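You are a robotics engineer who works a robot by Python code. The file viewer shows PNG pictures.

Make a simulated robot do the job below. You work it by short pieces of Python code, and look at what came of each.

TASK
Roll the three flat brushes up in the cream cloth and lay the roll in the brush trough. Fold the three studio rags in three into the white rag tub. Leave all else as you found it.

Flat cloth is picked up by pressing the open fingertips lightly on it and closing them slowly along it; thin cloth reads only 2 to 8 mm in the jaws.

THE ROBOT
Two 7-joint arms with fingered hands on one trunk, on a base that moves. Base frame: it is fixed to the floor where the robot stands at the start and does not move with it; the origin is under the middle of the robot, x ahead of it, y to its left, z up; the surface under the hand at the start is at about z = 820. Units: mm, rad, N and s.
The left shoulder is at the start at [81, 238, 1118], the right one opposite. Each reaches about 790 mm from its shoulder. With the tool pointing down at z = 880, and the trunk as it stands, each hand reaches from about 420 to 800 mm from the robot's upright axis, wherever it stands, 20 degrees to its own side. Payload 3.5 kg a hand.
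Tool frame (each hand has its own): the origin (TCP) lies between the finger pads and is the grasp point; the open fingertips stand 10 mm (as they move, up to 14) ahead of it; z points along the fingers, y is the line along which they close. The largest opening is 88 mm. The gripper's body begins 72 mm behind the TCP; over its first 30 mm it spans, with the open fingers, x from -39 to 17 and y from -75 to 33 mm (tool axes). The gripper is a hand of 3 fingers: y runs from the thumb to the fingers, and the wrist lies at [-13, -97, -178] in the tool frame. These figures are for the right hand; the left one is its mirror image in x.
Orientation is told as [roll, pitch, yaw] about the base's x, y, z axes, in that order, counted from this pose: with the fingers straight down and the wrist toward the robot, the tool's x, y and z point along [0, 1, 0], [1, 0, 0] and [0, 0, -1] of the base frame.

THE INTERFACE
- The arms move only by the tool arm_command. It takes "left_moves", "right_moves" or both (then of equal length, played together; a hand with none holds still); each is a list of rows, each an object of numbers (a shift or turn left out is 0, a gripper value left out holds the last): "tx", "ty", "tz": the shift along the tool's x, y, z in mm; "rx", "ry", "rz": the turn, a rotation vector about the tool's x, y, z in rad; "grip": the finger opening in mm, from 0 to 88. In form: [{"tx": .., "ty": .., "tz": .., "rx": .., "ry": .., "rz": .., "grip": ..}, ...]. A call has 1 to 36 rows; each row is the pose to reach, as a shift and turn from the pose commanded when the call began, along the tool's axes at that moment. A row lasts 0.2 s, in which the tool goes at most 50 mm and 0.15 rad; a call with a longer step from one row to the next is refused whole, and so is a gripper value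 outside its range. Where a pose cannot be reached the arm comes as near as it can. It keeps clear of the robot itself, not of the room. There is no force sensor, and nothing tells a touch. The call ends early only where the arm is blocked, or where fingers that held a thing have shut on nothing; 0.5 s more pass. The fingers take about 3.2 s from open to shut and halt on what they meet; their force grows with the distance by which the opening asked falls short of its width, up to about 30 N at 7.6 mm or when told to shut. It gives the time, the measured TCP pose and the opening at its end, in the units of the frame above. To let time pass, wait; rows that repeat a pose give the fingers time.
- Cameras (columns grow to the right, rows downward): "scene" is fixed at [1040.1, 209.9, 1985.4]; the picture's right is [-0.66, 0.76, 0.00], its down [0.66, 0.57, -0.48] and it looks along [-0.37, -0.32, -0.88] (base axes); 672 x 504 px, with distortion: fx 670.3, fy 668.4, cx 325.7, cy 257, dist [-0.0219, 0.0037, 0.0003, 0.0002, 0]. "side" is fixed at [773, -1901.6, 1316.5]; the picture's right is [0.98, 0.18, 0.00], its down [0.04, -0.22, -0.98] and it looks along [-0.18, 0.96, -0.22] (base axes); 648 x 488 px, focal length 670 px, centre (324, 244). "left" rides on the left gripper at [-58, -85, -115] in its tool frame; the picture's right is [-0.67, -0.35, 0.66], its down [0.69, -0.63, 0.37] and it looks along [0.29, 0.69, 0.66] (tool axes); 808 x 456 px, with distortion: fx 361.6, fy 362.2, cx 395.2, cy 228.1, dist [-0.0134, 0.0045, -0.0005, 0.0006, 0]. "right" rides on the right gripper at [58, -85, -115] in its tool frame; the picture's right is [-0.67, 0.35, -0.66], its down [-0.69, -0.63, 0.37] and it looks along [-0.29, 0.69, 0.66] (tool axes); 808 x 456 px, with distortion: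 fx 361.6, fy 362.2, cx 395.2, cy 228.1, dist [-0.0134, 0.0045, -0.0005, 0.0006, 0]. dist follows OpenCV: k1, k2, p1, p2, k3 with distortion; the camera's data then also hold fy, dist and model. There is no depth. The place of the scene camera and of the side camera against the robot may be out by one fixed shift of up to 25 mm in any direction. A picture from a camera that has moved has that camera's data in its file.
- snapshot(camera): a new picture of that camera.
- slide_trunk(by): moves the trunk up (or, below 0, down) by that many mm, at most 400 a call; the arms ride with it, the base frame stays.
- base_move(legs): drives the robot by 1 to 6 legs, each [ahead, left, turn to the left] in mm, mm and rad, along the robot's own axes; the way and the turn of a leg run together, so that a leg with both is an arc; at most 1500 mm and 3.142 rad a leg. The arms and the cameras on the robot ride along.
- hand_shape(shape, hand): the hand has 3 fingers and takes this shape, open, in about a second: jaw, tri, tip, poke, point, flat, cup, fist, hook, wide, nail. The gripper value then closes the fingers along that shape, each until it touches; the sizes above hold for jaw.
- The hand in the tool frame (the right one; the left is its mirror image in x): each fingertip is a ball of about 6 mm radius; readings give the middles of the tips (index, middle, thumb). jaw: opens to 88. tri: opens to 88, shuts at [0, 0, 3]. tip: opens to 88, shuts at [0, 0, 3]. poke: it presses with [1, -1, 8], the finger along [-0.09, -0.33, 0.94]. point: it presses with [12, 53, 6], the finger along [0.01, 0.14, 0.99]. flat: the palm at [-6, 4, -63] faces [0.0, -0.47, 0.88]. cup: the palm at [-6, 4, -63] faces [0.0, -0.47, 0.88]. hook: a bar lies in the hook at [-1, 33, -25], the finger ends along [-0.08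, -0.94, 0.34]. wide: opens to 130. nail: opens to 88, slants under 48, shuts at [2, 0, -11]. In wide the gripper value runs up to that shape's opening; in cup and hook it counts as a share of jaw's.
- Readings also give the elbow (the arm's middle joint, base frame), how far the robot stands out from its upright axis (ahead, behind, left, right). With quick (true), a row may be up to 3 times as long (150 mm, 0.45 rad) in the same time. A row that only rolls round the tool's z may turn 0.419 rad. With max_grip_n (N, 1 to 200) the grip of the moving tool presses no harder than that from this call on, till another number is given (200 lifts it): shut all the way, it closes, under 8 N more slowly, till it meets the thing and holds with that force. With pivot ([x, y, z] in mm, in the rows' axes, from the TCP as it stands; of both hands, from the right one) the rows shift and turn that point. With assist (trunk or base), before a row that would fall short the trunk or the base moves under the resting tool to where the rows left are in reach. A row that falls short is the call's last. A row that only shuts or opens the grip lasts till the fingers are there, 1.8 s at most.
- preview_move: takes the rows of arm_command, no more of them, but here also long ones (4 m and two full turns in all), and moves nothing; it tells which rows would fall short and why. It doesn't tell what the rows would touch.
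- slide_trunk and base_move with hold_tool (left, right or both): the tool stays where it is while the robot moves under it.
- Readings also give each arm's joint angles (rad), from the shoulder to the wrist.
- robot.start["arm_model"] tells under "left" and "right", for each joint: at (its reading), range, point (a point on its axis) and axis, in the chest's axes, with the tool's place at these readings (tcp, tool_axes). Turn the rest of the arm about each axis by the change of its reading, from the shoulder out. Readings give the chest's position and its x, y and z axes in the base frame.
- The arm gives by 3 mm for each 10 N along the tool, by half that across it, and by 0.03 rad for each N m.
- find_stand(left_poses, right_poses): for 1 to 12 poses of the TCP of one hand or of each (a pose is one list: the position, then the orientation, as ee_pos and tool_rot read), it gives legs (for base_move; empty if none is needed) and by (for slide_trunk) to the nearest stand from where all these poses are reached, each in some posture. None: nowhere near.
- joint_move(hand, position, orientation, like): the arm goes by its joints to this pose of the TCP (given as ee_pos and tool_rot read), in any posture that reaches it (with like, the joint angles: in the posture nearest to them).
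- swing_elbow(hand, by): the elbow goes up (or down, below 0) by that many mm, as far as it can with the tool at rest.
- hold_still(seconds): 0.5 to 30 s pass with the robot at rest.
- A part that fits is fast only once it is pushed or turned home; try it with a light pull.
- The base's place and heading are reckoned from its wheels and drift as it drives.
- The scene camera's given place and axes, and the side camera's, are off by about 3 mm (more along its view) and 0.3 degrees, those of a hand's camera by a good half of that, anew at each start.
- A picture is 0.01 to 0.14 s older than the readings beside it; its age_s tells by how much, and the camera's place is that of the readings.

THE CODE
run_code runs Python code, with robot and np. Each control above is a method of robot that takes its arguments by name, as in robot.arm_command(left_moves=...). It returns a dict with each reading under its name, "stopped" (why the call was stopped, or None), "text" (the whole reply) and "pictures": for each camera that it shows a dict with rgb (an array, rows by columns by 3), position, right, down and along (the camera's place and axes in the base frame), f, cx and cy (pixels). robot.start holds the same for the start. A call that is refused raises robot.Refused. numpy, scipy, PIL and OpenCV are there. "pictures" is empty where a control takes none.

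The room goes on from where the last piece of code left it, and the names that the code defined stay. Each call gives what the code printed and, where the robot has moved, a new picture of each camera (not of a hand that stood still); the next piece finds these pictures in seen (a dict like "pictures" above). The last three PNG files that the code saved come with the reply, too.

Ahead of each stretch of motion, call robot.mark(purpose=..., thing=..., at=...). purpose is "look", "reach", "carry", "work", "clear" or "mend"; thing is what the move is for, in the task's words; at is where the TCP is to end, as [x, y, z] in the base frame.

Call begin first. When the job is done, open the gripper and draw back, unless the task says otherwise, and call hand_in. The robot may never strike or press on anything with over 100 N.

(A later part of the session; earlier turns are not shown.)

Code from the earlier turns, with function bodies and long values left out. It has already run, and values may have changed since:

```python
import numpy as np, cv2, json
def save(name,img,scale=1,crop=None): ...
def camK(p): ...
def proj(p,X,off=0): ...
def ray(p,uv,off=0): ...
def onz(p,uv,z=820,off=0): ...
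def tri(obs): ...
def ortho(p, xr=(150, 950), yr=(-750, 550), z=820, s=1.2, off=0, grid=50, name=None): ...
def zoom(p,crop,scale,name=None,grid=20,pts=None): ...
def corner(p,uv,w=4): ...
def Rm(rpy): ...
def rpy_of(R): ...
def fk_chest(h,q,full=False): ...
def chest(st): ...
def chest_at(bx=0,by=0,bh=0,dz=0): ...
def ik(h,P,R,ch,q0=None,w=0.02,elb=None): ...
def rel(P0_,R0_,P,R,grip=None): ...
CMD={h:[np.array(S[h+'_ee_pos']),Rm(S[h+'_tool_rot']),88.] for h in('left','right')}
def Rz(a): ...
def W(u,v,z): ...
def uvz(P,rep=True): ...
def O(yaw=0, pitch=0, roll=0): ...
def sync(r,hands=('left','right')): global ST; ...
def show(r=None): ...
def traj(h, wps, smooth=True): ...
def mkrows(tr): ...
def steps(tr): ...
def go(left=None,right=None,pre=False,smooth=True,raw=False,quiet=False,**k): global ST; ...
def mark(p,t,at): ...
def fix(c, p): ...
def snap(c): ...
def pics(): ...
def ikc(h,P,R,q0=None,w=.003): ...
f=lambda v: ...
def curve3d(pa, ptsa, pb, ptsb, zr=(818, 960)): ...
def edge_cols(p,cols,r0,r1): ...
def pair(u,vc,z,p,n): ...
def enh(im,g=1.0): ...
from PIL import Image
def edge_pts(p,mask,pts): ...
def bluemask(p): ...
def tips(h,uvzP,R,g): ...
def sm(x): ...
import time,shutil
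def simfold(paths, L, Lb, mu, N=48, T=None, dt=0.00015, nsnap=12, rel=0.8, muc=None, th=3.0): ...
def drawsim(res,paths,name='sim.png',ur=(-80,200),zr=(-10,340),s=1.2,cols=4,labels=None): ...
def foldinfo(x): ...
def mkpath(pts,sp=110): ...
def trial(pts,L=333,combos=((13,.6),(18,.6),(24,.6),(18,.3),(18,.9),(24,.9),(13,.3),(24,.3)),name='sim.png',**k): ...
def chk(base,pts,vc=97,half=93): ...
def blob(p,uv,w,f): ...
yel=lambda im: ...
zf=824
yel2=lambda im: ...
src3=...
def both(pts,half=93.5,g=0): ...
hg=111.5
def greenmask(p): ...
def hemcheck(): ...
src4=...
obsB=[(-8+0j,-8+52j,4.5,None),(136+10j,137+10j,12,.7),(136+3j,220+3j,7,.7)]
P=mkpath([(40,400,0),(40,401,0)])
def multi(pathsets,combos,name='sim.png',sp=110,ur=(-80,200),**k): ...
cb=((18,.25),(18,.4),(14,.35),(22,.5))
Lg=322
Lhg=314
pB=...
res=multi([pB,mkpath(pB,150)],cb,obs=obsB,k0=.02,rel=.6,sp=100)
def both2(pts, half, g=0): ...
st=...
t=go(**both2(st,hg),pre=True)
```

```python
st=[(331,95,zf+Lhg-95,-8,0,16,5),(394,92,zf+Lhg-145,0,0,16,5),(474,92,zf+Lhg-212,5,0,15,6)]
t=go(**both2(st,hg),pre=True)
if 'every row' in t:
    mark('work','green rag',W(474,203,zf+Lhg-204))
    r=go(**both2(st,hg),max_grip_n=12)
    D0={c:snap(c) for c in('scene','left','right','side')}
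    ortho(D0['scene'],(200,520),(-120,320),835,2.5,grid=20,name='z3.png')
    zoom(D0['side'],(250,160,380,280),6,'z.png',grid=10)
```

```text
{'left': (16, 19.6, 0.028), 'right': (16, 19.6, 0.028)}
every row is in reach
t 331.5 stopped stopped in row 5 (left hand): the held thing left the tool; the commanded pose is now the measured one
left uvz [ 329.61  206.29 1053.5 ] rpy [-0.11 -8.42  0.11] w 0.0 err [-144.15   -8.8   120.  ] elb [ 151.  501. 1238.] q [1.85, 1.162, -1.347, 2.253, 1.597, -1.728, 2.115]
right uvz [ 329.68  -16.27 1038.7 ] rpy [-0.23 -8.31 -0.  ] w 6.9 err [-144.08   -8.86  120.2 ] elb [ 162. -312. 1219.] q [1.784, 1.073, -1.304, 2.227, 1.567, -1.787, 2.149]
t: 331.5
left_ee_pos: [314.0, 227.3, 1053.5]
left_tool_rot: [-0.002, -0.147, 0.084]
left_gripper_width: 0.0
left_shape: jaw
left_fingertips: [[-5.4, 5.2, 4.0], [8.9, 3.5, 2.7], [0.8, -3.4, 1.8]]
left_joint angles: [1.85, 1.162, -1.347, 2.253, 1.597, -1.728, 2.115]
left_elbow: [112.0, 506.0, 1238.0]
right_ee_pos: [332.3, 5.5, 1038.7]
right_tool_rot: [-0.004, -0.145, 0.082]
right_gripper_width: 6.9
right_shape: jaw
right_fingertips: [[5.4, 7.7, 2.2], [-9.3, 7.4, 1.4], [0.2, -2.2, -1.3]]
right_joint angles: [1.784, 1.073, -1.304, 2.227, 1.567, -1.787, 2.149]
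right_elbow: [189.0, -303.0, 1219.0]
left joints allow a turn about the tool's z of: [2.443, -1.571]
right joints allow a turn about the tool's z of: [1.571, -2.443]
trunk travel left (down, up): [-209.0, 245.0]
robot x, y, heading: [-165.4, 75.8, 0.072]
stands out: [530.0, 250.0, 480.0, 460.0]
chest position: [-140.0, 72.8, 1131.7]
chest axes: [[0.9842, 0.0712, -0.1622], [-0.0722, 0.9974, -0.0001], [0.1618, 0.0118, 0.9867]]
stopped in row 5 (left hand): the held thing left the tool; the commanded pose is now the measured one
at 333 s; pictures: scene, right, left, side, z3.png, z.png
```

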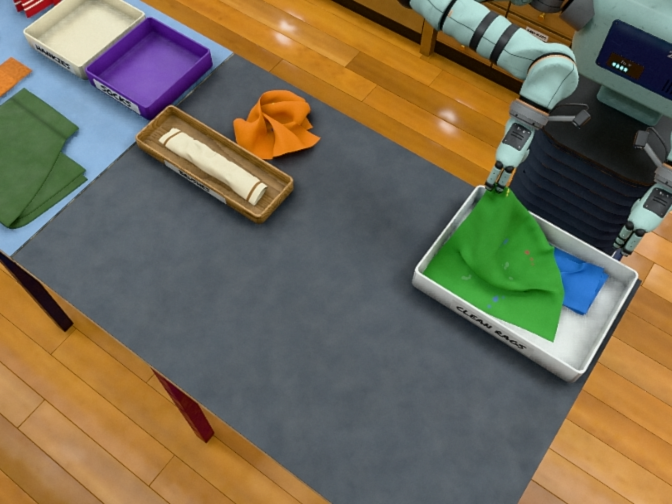

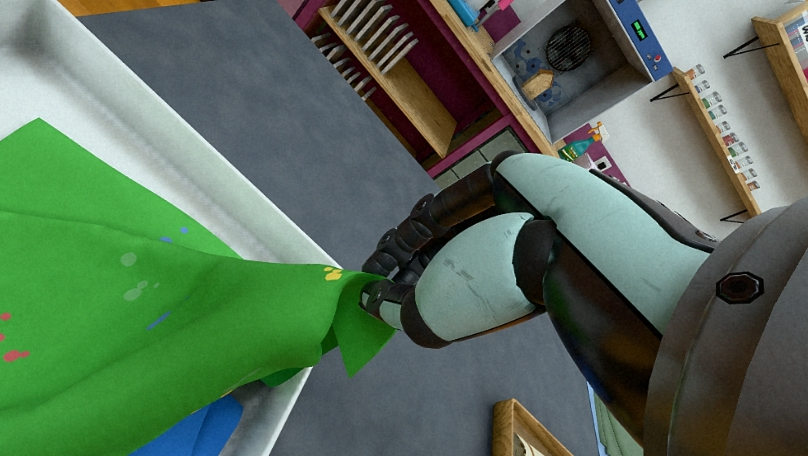

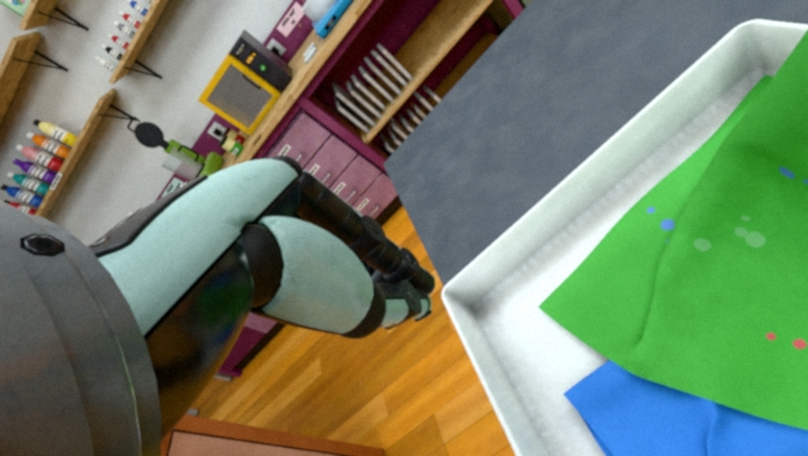

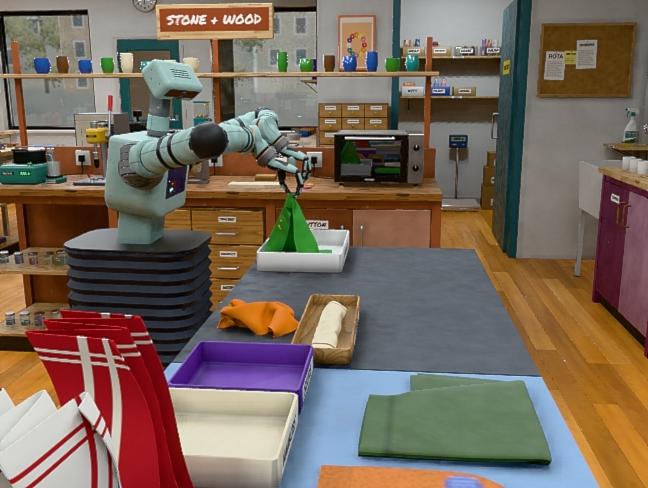

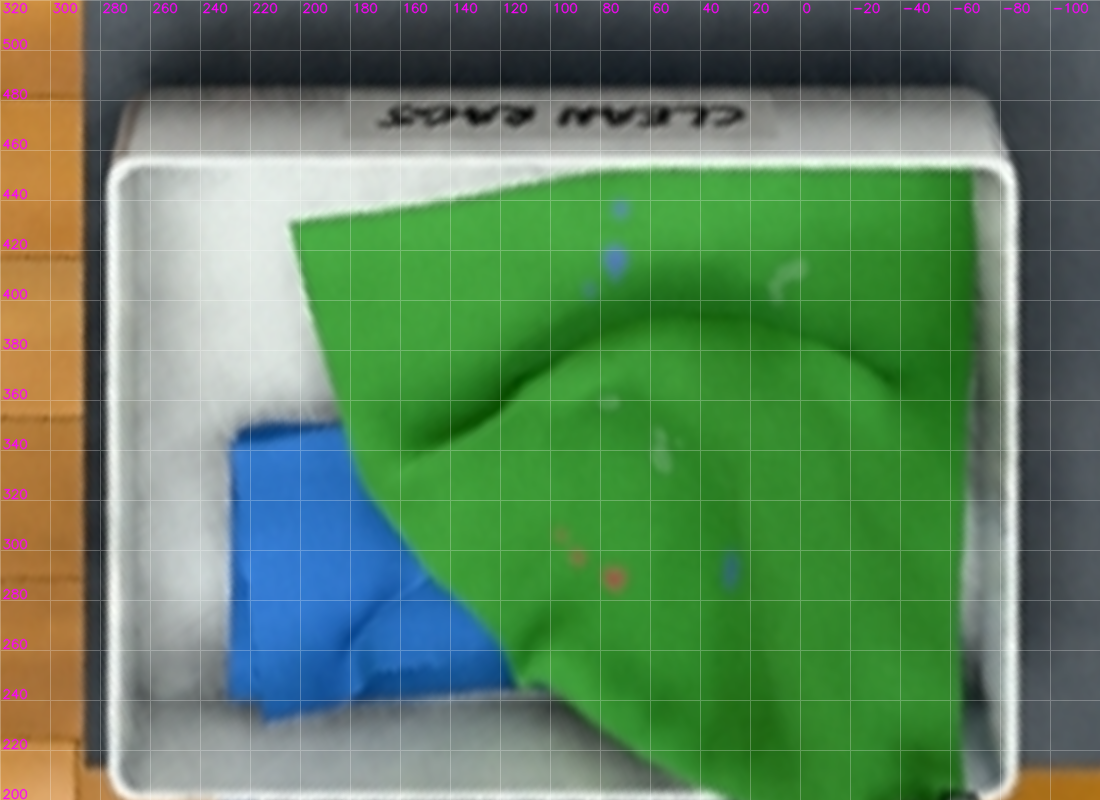

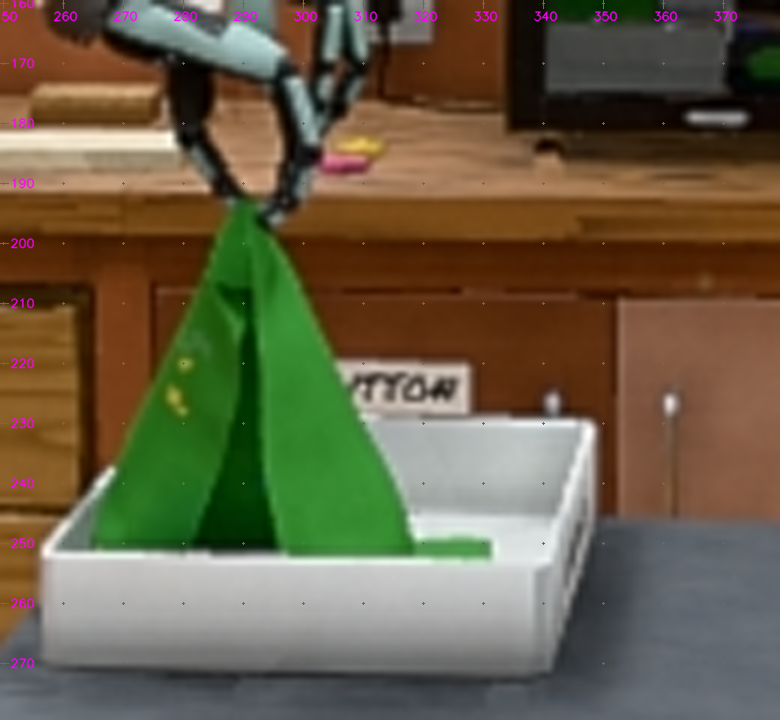

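```python
sync(r);CMD['left'][2]=0;CMD['right'][2]=0
D1={c:snap(c) for c in('scene','left','right','side')}
zoom(enh(D1['right']['rgb']),(120,240,420,456),4,'z.png',grid=20)
zoom(D1['scene'],(400,160,640,380),4,'z2.png',grid=10)
zoom(D1['side'],(250,180,350,275),10,'z3.png',grid=10);
```

```text
at 335 s; pictures: z.png, z2.png, z3.png
```

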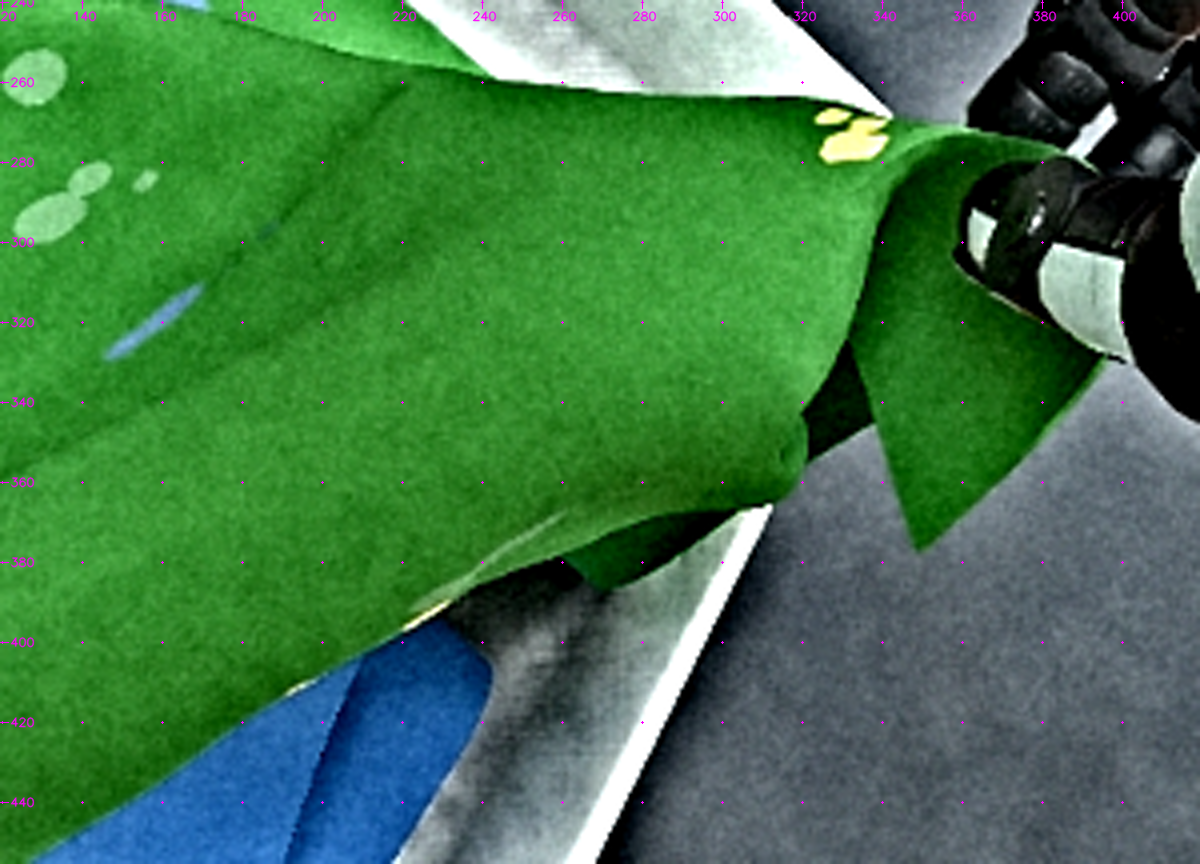

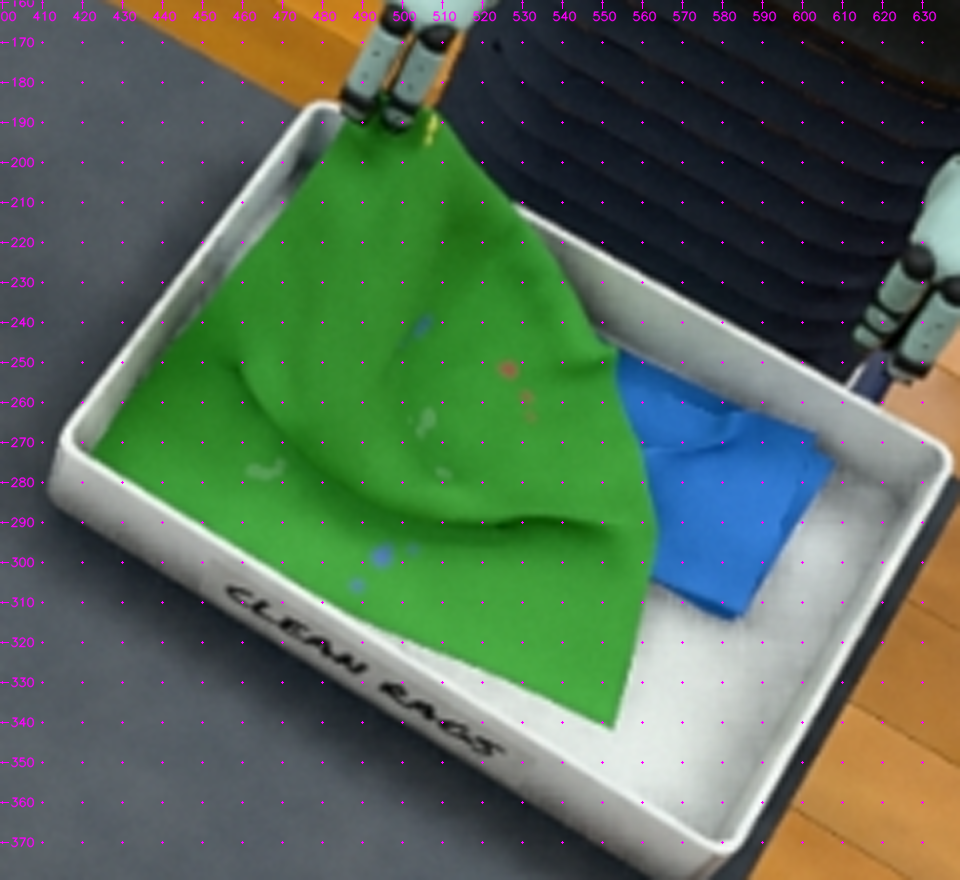

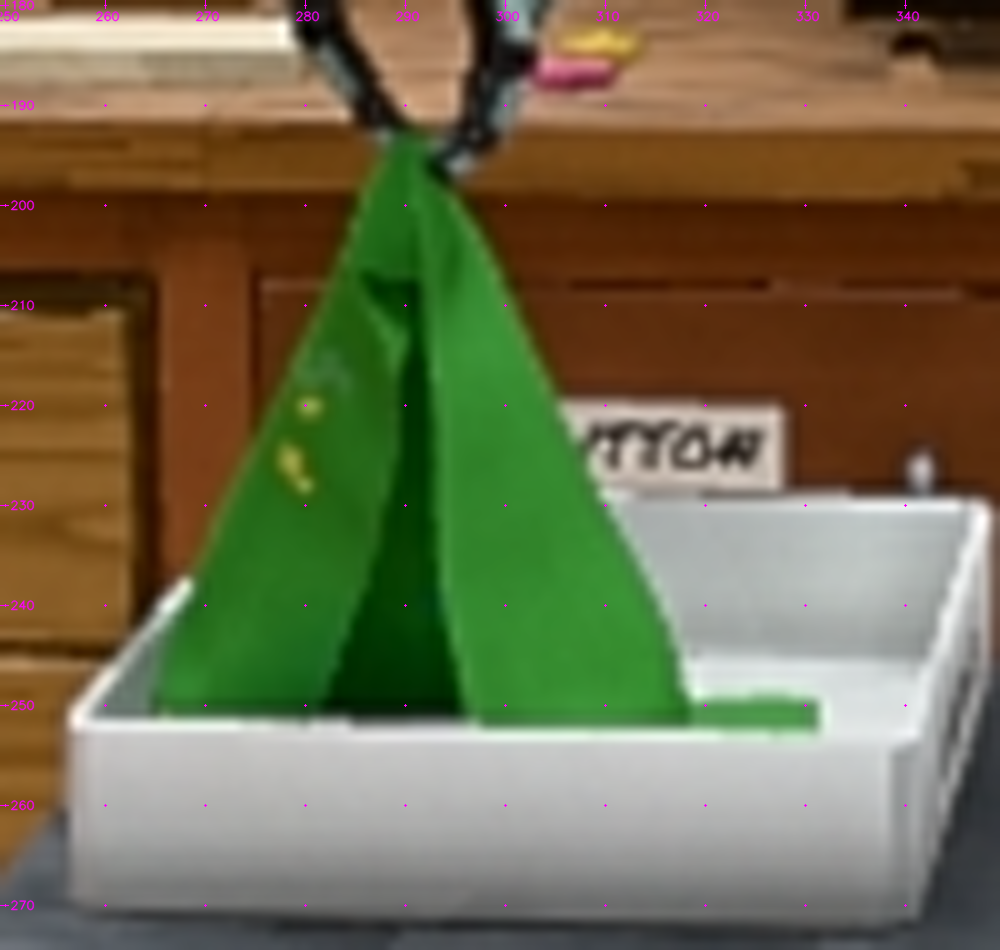

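```python
R_,Sd,S,L_=D1['right'],D1['side'],D1['scene'],D1['left']
print('y1',tri([(R_,(226,393.5)),(Sd,(280.5,220))]))
print('y2',tri([(R_,(194,412)),(Sd,(278.6,225.5))]))
print('grey',tri([(R_,(245,377)),(Sd,(282,216.5))]))
print('red',tri([(R_,(13,356)),(S,(526.5,251.7)),(L_,(800,344))]))
print('fold',onz(S,[(553,247)],850),onz(S,[(553,247)],870),onz(S,[(553,247)],840))
print('TR',tri([(R_,(349.5,377)),(Sd,(286,207))]))
Image.fromarray(enh(L_['rgb'])).save('l.png');Image.fromarray(enh(R_['rgb'])).save('r.png')
```

```text
y1 (array([293.88,  -5.89, 961.12]), [0.03447334800456718, 0.03447334800462043])
y2 (array([286.78,  -2.56, 943.55]), [0.5938825972334212, 0.5938825972333319])
grey (array([299.22,  -6.2 , 972.05]), [0.6013804589530894, 0.6013804589530716])
red (array([293.57,  82.34, 837.98]), [3.8053012030403903, 8.728821404274191, 12.221415703272923])
fold [[257.55 111.97 850.  ]] [[271.34 112.38 870.  ]] [[250.65 111.76 840.  ]]
TR (array([ 314.3,  -38.1, 1005.1]), [1.9046672988126039, 1.9046672988126823])
at 335 s; pictures: l.png, r.png
```

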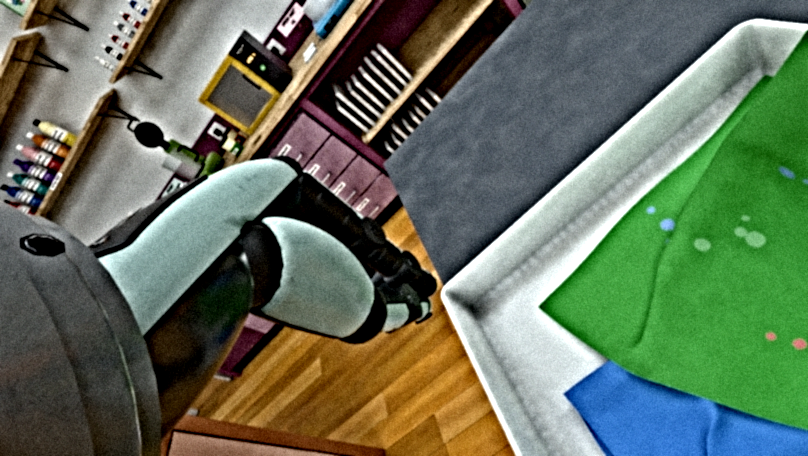

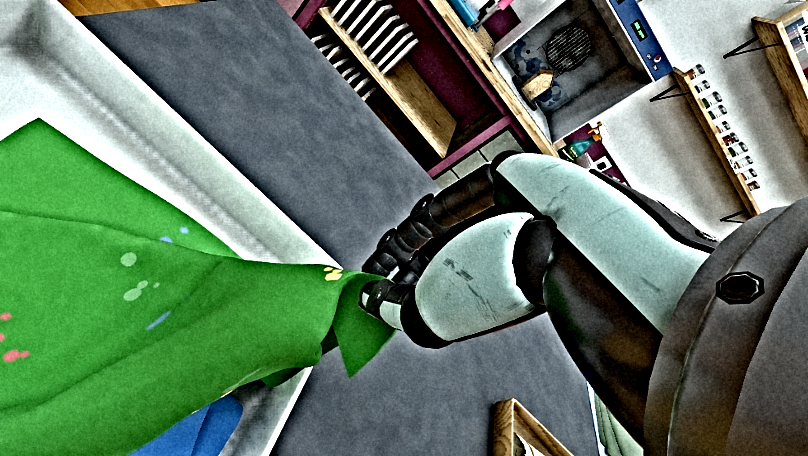

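```python
for yaw in (0,-45,-70,-90):
    for P in ((470,0,1310),(430,30,1310),(430,-40,1310)):
        for pit,rol in((-10,0),(-25,0),(-10,20)):
            print('R',yaw,P,pit,rol,ikc('right',W(*P),O(yaw,pit,rol)))
for yaw in (20,45,70,90):
    for P in ((380,130,1080),(430,50,1075)):
        for rol in(-90,-65):
            print('L',yaw,P,rol,ikc('left',W(*P),O(yaw,0,rol)))
```

```text
R 0 (470, 0, 1310) -10 0 (array([ 2.17,  0.7 , -1.06,  0.99,  1.83, -1.89,  1.33]), 0.0, array([ 176., -182., 1308.]))
R 0 (470, 0, 1310) -25 0 (array([ 2.13,  0.86, -1.14,  1.35,  1.59, -1.67,  1.48]), 0.0, array([ 167., -229., 1302.]))
R 0 (470, 0, 1310) -10 20 (array([ 2.04,  0.84, -0.94,  1.13,  1.88, -1.66,  1.37]), 0.0, array([ 177., -231., 1283.]))
R 0 (430, 30, 1310) -10 0 (array([ 2.2 ,  0.73, -1.08,  1.17,  1.92, -1.98,  1.54]), 0.0, array([ 170., -187., 1317.]))
R 0 (430, 30, 1310) -25 0 (array([ 2.16,  0.84, -1.12,  1.48,  1.65, -1.81,  1.66]), 0.0, array([ 165., -223., 1310.]))
R 0 (430, 30, 1310) -10 20 (array([ 2.07,  0.87, -0.96,  1.31,  1.9 , -1.71,  1.56]), 0.0, array([ 171., -237., 1290.]))
R 0 (430, -40, 1310) -10 0 (array([ 2.14,  0.91, -1.06,  1.28,  1.95, -1.96,  1.46]), 0.0, array([ 158., -242., 1309.]))
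R 0 (430, -40, 1310) -25 0 (array([ 2.09,  1.03, -1.07,  1.58,  1.67, -1.77,  1.55]), 0.0, array([ 148., -277., 1297.]))
R 0 (430, -40, 1310) -10 20 (array([ 1.99,  1.02, -0.9 ,  1.37,  1.96, -1.72,  1.46]), 0.0, array([ 155., -283., 1278.]))
R -45 (470, 0, 1310) -10 0 (array([ 2.39,  0.22, -1.48,  0.2 ,  1.96, -2.18,  1.81]), 2.7, array([ 148.,  -28., 1316.]))
R -45 (470, 0, 1310) -25 0 (array([ 2.31,  0.42, -1.38,  0.78,  1.78, -2.35,  2.19]), 0.0, array([ 167.,  -89., 1319.]))
R -45 (470, 0, 1310) -10 20 (array([ 2.27,  0.66, -1.28,  1.03,  1.88, -2.11,  2.32]), 0.0, array([ 166., -162., 1326.]))
R -45 (430, 30, 1310) -10 0 (array([ 2.39,  0.37, -1.38,  0.63,  2.17, -2.5 ,  2.28]), 0.0, array([ 151.,  -69., 1335.]))
R -45 (430, 30, 1310) -25 0 (array([ 2.42,  0.44, -1.54,  0.94,  2.08, -2.44,  2.41]), 0.0, array([ 147.,  -88., 1346.]))
R -45 (430, 30, 1310) -10 20 (array([ 2.36,  0.68, -1.37,  1.18,  2.04, -2.17,  2.5 ]), 0.0, array([ 151., -161., 1347.]))
R -45 (430, -40, 1310) -10 0 (array([ 2.39,  0.64, -1.5 ,  0.94,  2.24, -2.42,  2.29]), 0.0, array([ 149., -148., 1351.]))
R -45 (430, -40, 1310) -25 0 (array([ 2.42,  0.68, -1.58,  1.19,  2.07, -2.39,  2.41]), 0.0, array([ 143., -159., 1356.]))
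R -45 (430, -40, 1310) -10 20 (array([ 2.31,  0.88, -1.35,  1.34,  2.02, -2.15,  2.44]), 0.0, array([ 143., -222., 1340.]))
R -70 (470, 0, 1310) -10 0 (array([ 2.35,  0.18, -1.24,  0.2 ,  1.86, -2.55,  2.38]), 36.4, array([ 150.,  -18., 1307.]))
R -70 (470, 0, 1310) -25 0 (array([ 2.35,  0.1 , -1.59,  0.2 ,  1.89, -2.46,  2.29]), 27.1, array([ 149.,    1., 1290.]))
R -70 (470, 0, 1310) -10 20 (array([ 2.34,  0.36, -1.36,  0.55,  1.97, -2.44,  2.65]), 0.0, array([ 161.,  -68., 1321.]))
R -70 (430, 30, 1310) -10 0 (array([ 2.42,  0.13, -1.53,  0.2 ,  2.36, -2.76,  2.6 ]), 24.1, array([ 137.,   -0., 1311.]))
R -70 (430, 30, 1310) -25 0 (array([ 2.4 ,  0.05, -1.58,  0.2 ,  2.12, -2.71,  2.51]), 16.3, array([ 135.,   19., 1293.]))
R -70 (430, 30, 1310) -10 20 (array([ 2.48,  0.42, -1.65,  0.79,  2.36, -2.45,  2.86]), 0.0, array([ 138.,  -78., 1354.]))
R -70 (430, -40, 1310) -10 0 (array([ 2.4 ,  0.23, -1.66,  0.2 ,  2.41, -2.72,  2.47]), 3.0, array([ 150.,  -31., 1316.]))
R -70 (430, -40, 1310) -25 0 (array([ 2.45,  0.32, -1.89,  0.58,  2.47, -2.7 ,  2.64]), 0.0, array([ 147.,  -55., 1334.]))
R -70 (430, -40, 1310) -10 20 (array([ 2.49,  0.66, -1.71,  1.06,  2.33, -2.36,  2.84]), 0.0, array([ 132., -150., 1369.]))
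R -90 (470, 0, 1310) -10 0 (array([ 2.37,  0.17, -1.72,  0.2 ,  2.57, -2.83,  2.9 ]), 65.9, array([ 152.,  -16., 1302.]))
R -90 (470, 0, 1310) -25 0 (array([ 2.35,  0.09, -1.83,  0.2 ,  2.4 , -2.82,  2.79]), 65.1, array([ 153.,    2., 1283.]))
R -90 (470, 0, 1310) -10 20 (array([ 2.37,  0.15, -1.57,  0.2 ,  2.14, -2.54,  2.83]), 23.9, array([ 149.,  -11., 1302.]))
R -90 (430, 30, 1310) -10 0 (array([ 2.43,  0.1 , -1.95,  0.16,  2.83, -2.83,  2.9 ]), 57.6, array([ 141.,    3., 1302.]))
R -90 (430, 30, 1310) -25 0 (array([ 2.42,  0.01, -2.22,  0.17,  2.83, -2.83,  2.79]), 56.7, array([ 141.,   19., 1283.]))
R -90 (430, 30, 1310) -10 20 (array([ 2.47,  0.08, -2.09,  0.19,  2.81, -2.67,  2.97]), 12.3, array([ 135.,    8., 1306.]))
R -90 (430, -40, 1310) -10 0 (array([ 2.39,  0.19, -2.04,  0.14,  2.83, -2.83,  2.78]), 37.6, array([ 155.,  -24., 1303.]))
R -90 (430, -40, 1310) -25 0 (array([ 2.38,  0.11, -2.29,  0.16,  2.83, -2.83,  2.71]), 32.2, array([ 157.,   -8., 1286.]))
R -90 (430, -40, 1310) -10 20 (array([ 2.55,  0.36, -2.15,  0.62,  2.76, -2.5 ,  2.97]), 0.0, array([ 130.,  -64., 1358.]))
L 20 (380, 130, 1080) -90 (array([ 0.74,  0.73, -0.54,  2.17,  0.34, -0.84,  2.61]), 0.0, array([ 98., 491., 949.]))
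L 20 (380, 130, 1080) -65 (array([ 1.25,  1.07, -0.92,  2.2 ,  0.81, -1.14,  2.72]), 0.0, array([ 149.,  525., 1102.]))
L 20 (430, 50, 1075) -90 (array([ 0.97,  0.55, -0.72,  1.88,  0.18, -0.83,  2.73]), 0.0, array([154., 425., 966.]))
L 20 (430, 50, 1075) -65 (array([ 1.39,  0.78, -1.02,  1.9 ,  0.75, -1.15,  2.71]), 0.0, array([ 199.,  445., 1094.]))
L 45 (380, 130, 1080) -90 (array([ 0.78,  0.5 , -0.68,  2.23,  0.05, -1.54,  2.97]), 0.0, array([114., 424., 920.]))
L 45 (380, 130, 1080) -65 (array([ 1.04,  0.54, -0.64,  2.23,  0.78, -2.11,  2.97]), 0.0, array([168., 415., 982.]))
L 45 (430, 50, 1075) -90 (array([ 0.94,  0.27, -0.73,  1.88, -0.08, -1.44,  2.97]), 0.0, array([145., 346., 931.]))
L 45 (430, 50, 1075) -65 (array([ 1.22,  0.38, -0.78,  1.88,  0.64, -1.94,  2.97]), 0.0, array([ 197.,  352., 1010.]))
L 70 (380, 130, 1080) -90 (array([ 0.75,  0.08, -0.67,  2.05, -0.34, -1.88,  2.97]), 0.0, array([ 94., 304., 885.]))
L 70 (380, 130, 1080) -65 (array([ 0.95,  0.01, -0.54,  2.04,  0.31, -2.51,  2.97]), 0.0, array([135., 275., 926.]))
L 70 (430, 50, 1075) -90 (array([ 0.86, -0.18, -0.58,  1.64, -0.59, -1.66,  2.97]), 0.0, array([ 98., 224., 910.]))
L 70 (430, 50, 1075) -65 (array([ 1.11, -0.12, -0.55,  1.63,  0.13, -2.26,  2.97]), 0.0, array([148., 223., 962.]))
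L 90 (380, 130, 1080) -90 (array([ 0.71, -0.29, -0.54,  1.77, -0.85, -1.87,  2.97]), 0.0, array([ 56., 206., 891.]))
L 90 (380, 130, 1080) -65 (array([ 0.95, -0.28, -0.44,  1.77, -0.19, -2.5 ,  2.97]), 0.0, array([104., 195., 933.]))
L 90 (430, 50, 1075) -90 (array([ 0.89, -0.37, -0.44,  1.47, -0.85, -1.75,  2.97]), 29.1, array([ 81., 175., 926.]))
L 90 (430, 50, 1075) -65 (array([ 1.13, -0.37, -0.35,  1.38, -0.31, -2.24,  2.97]), 17.6, array([117., 161., 973.]))
at 335 s; pictures: none, as the robot has not moved
```

```python
Rw=[(W(375,10,1150),O(-10,-10,5),0,6),(W(415,10,1265),O(-28,-12,12),0,6),(W(428,-20,1322),O(-50,-14,18),0,7)]
Lw=[(W(330,200,1065),O(6,-6,-22),20,6),(W(340,185,1080),O(16,-3,-46),40,6),(W(350,165,1085),O(28,0,-70),50,7)]
t=go(left=Lw,right=Rw,pre=True)
if 'every row' in t:
    mark('mend','green rag',W(428,-20,1322))
    r=go(left=Lw,right=Rw,max_grip_n=12)
    for i in range(8):
        S,hh=snap('scene'),None;time.sleep(.4)
    D2={c:snap(c) for c in('scene','left','right','side')}
    zoom(D2['side'],(270,80,400,280),5,'z.png',grid=10)
    zoom(D2['scene'],(400,60,640,340),4,'z2.png',grid=10)
    Image.fromarray(np.vstack([D2['left']['rgb'],D2['right']['rgb']])).save('l.png')
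```

```text
{'left': (19, 4.5, 0.074), 'right': (19, 22.9, 0.054)}
every row is in reach
t 342.3 stopped None
left uvz [ 349.45  165.62 1085.2 ] rpy [-70.02   0.11  27.9 ] w 48.8 err [-0.6   0.58  0.2 ] elb [ 122.  550. 1101.] q [1.15, 1.168, -0.873, 2.412, 0.71, -1.326, 3.011]
right uvz [ 427.61  -19.9  1321.7 ] rpy [ 18.11 -14.21 -50.02] w 6.9 err [-0.4   0.06 -0.3 ] elb [ 135. -185. 1361.] q [2.417, 0.766, -1.478, 1.248, 2.082, -2.231, 2.543]
at 346 s; pictures: scene, right, left, side, z.png, z2.png, l.png
```

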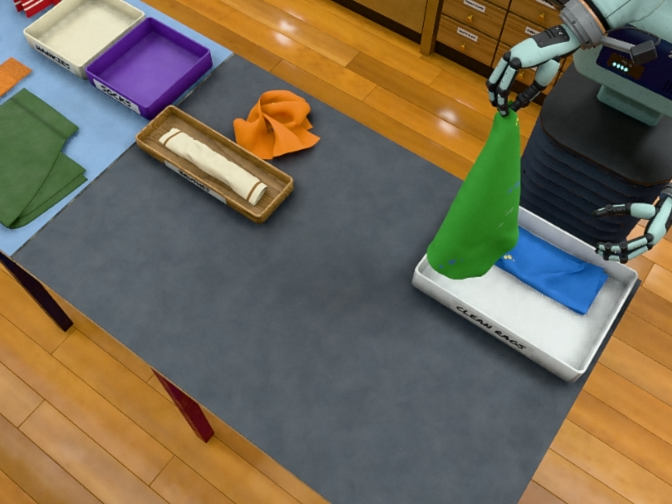

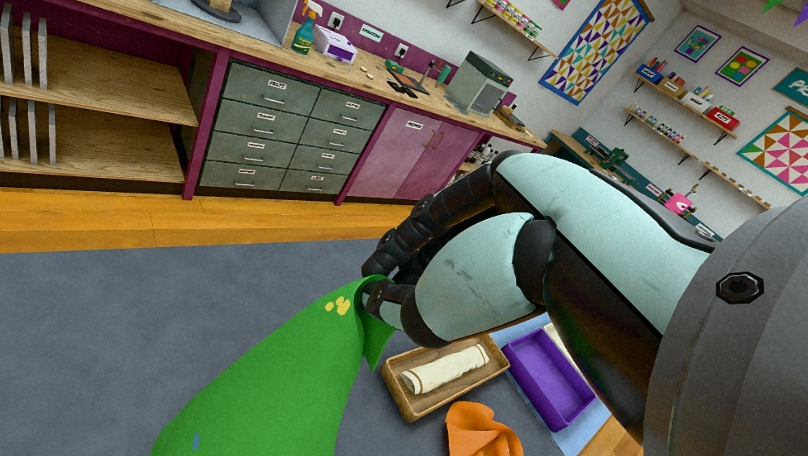

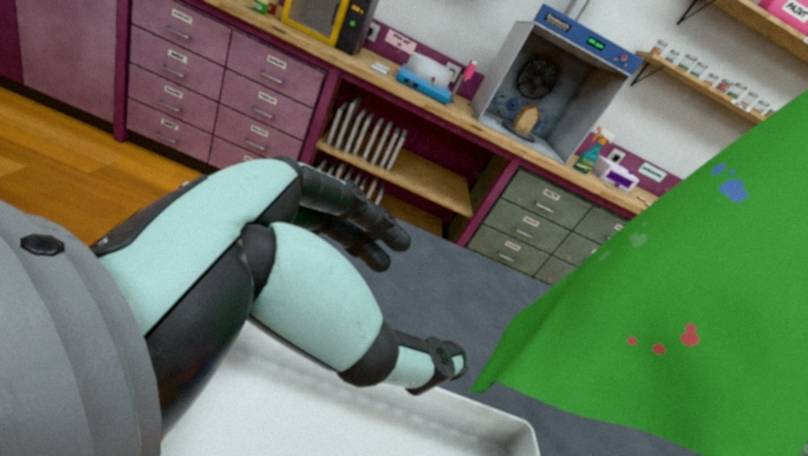

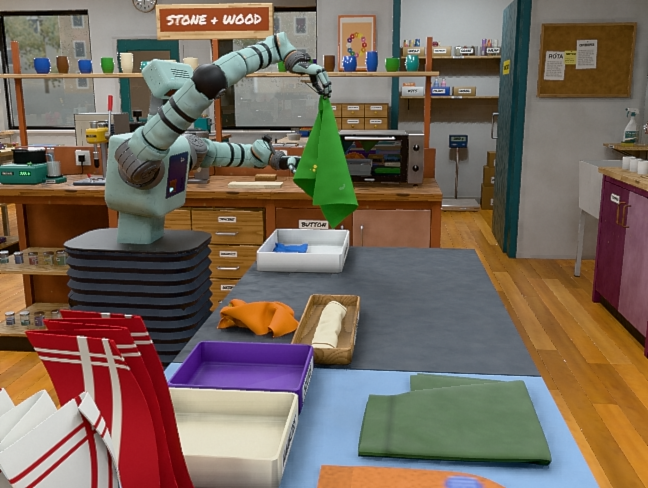

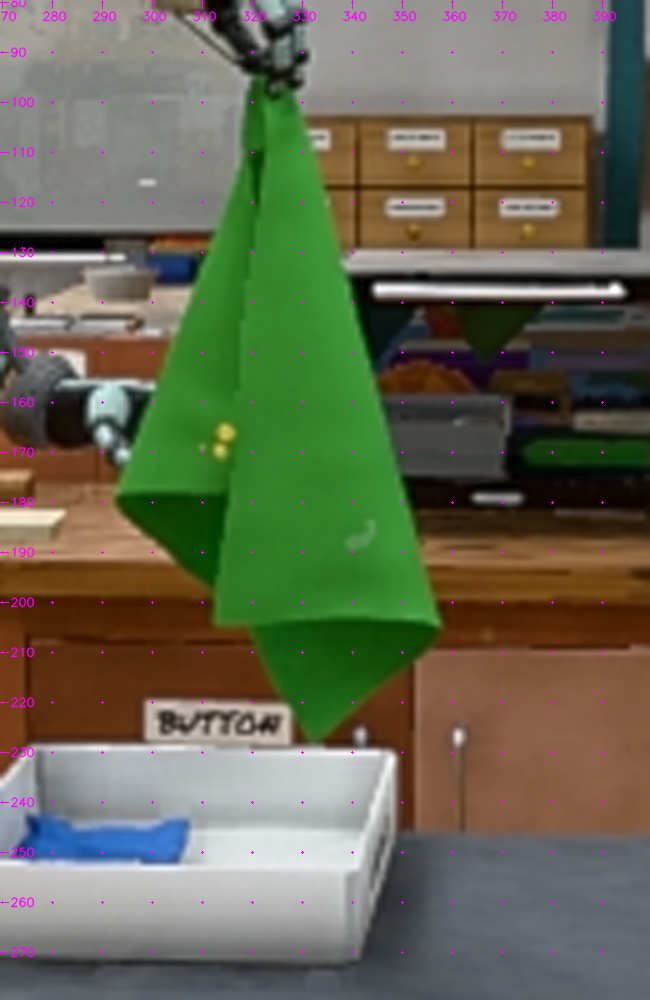

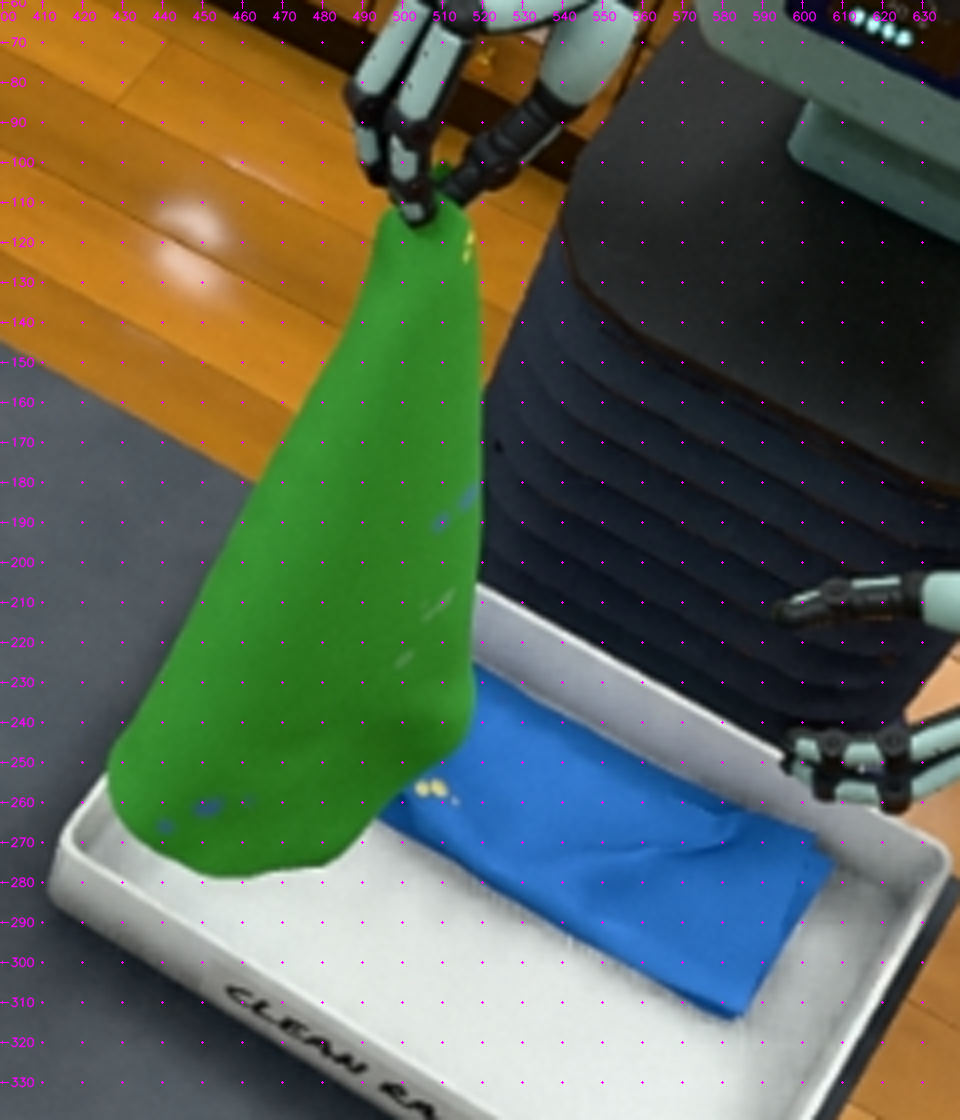

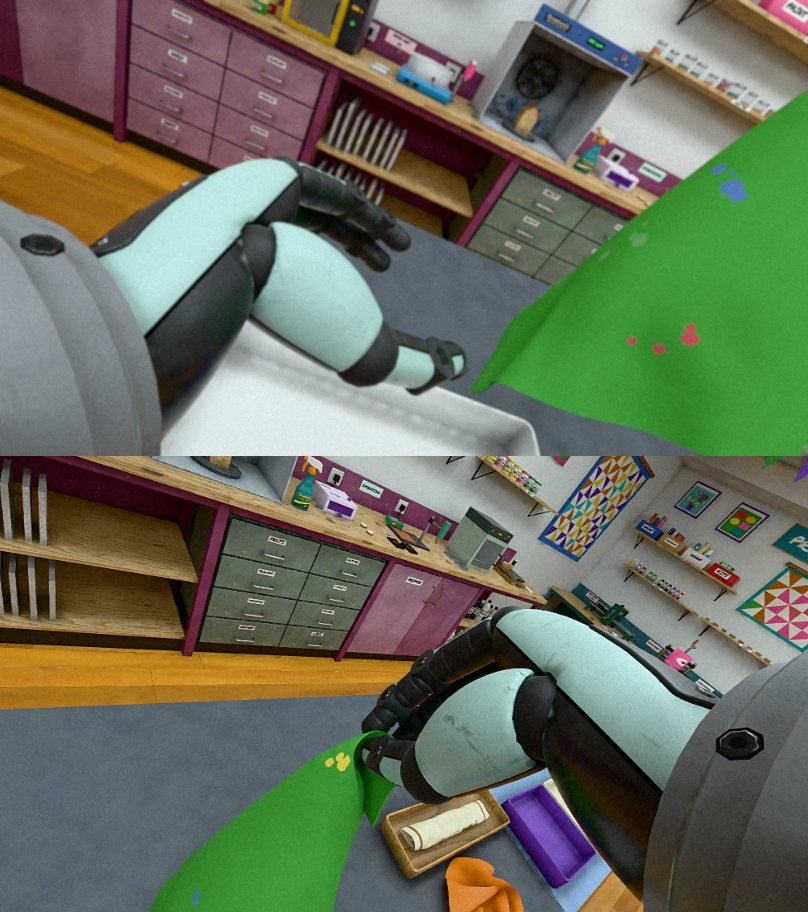

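```python
S,L_,Sd=D2['scene'],D2['left'],D2['side']
BL=tri([(L_,(472,391)),(Sd,(333,228.5))]);print('BL',BL)
print('red',tri([(L_,(690,335)),(Sd,(305,178))])) 
m=greenmask(S)
print('edge L',curve3d(L_,[(497,384),(520,392),(560,408),(600,421),(650,437),(700,453)],Sd,[(333,228.5),(320,204),(312,196),(300,185),(293,178.5)],(900,1120)))
print('hem',curve3d(S,[(480,275),(470,277),(455,279),(440,271),(430,260),(426.5,252)],Sd,[(333,228.5),(345,216),(357.5,205),(350,203)],(900,1060)))
zoom(L_,(430,260,630,456),4,'z.png',grid=10)
for P,o in (((430,-20,1385),(40,-14,10)),((430,-20,1385),(40,-20,0)),((450,-30,1385),(35,-20,0))):
    print(ikc('right',W(*P),O(*o)))
for P,o in (((400,120,1015),(0,0,-90)),((400,0,1015),(0,0,-90)),((400,0,1015),(0,0,-105)),((400,0,1015),(-15,0,-100)),((500,-70,1090),(-15,10,-60))):
    print(ikc('left',W(*P),O(*o)))
```

```text
BL (array([447.36,  35.86, 929.97]), [0.41671140439038246, 0.4167114043903926])
red (array([ 374.22,   11.15, 1095.16]), [12.812360590874846, 12.812360590875112])
edge L [[ 415.4    49.48  984.5     0.02]
 [ 428.83   16.8   971.      0.01]
 [ 359.16   57.91 1044.5     0.03]
 [ 349.28   46.42 1056.5     0.05]
 [ 338.72   33.95 1069.5     0.01]
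 [ 329.83   22.88 1080.5     0.02]]
hem [[ 443.59   34.35  932.      1.36]
 [ 472.07   24.71  958.      0.03]
 [ 512.6    10.68  998.5     0.  ]
 [ 519.53  -16.04 1008.      0.04]
 [ 507.21  -41.99 1000.      0.03]
 [ 489.74  -57.74  986.      0.02]]
(array([ 2.2 ,  0.77, -0.84,  0.65,  2.35, -1.85,  0.51]), 0.0, array([ 161., -200., 1325.]))
(array([ 2.16,  0.91, -0.92,  0.99,  2.2 , -1.61,  0.5 ]), 0.0, array([ 153., -241., 1316.]))
(array([ 2.17,  0.87, -0.93,  0.91,  2.12, -1.61,  0.52]), 0.0, array([ 156., -231., 1318.]))
(array([ 0.91,  0.91, -0.87,  1.82,  0.21, -0.06,  2.53]), 0.0, array([ 119.,  518., 1006.]))
(array([ 1.02,  0.58, -0.93,  1.7 ,  0.1 , -0.29,  2.63]), 0.0, array([161., 426., 978.]))
(array([ 0.81,  0.36, -0.7 ,  1.59,  0.05, -0.04,  2.4 ]), 0.0, array([119., 384., 911.]))
(array([ 1.08,  0.56, -0.98,  1.44,  0.04,  0.28,  2.56]), 0.0, array([171., 415., 988.]))
(array([ 1.75,  0.23, -1.01,  0.54,  2.23, -0.97,  0.9 ]), 0.0, array([ 220.,  257., 1152.]))
at 346 s; pictures: z.png
```

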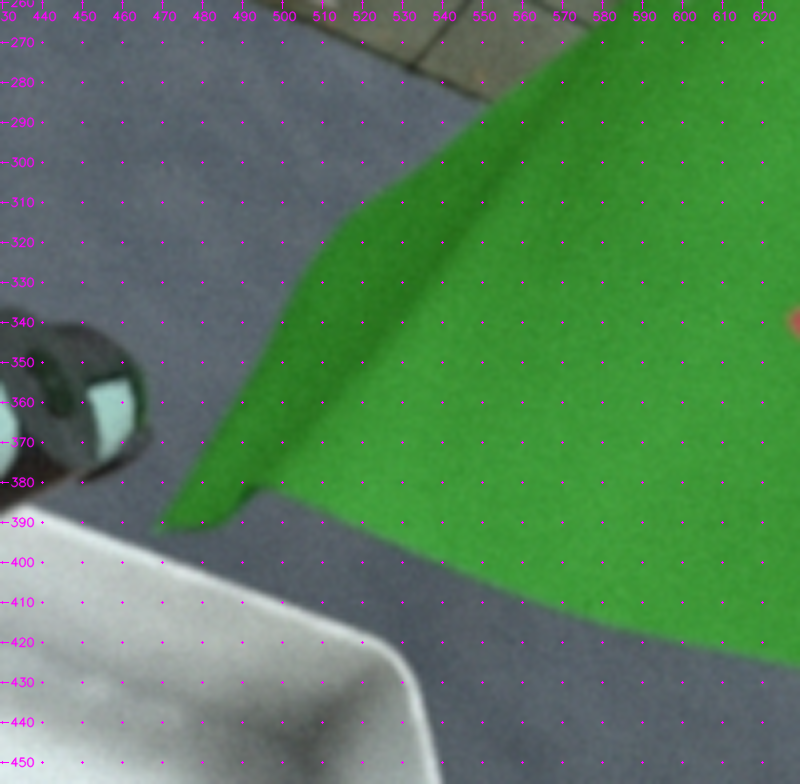

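```python
Rw=[(W(429,-20,1350),O(-10,-17,10),0,7),(W(430,-20,1380),O(40,-20,0),0,9)]
Lw=[(W(385,165,1055),O(5,0,-78),46,7),(W(420,125,1016),O(-20,0,-88),44,9)]
t=go(left=Lw,right=Rw,pre=True)
if 'every row' in t:
    mark('mend','green rag',W(374,0,1016))
    r=go(left=Lw,right=Rw,max_grip_n=12)
    for i in range(8):
        S=snap('scene');time.sleep(.4)
    D3={c:snap(c) for c in('scene','left','right','side')}
    zoom(D3['side'],(270,60,400,280),4,'z.png',grid=10)
    zoom(D3['scene'],(420,40,660,340),3,'z2.png',grid=10)
    Image.fromarray(np.vstack([D3['left']['rgb'],D3['right']['rgb']])).save('l.png')
```

```text
{'left': (16, 8.8, 0.061), 'right': (16, 4.3, 0.097)}
every row is in reach
t 349.6 stopped None
left uvz [ 419.63  124.74 1016.3 ] rpy [-88.12  -0.23 -20.  ] w 44.9 err [-0.35 -0.29  0.3 ] elb [ 174.  493. 1111.] q [1.405, 0.979, -1.477, 1.445, 0.333, 0.679, 2.318]
right uvz [ 429.21  -21.14 1380.2 ] rpy [  0.29 -20.23  39.82] w 6.9 err [-0.69 -1.2   0.2 ] elb [ 164. -242. 1300.] q [2.084, 0.873, -0.735, 1.037, 2.098, -1.714, 0.59]
at 351 s; pictures: scene, right, left, side, z.png, z2.png, l.png
```

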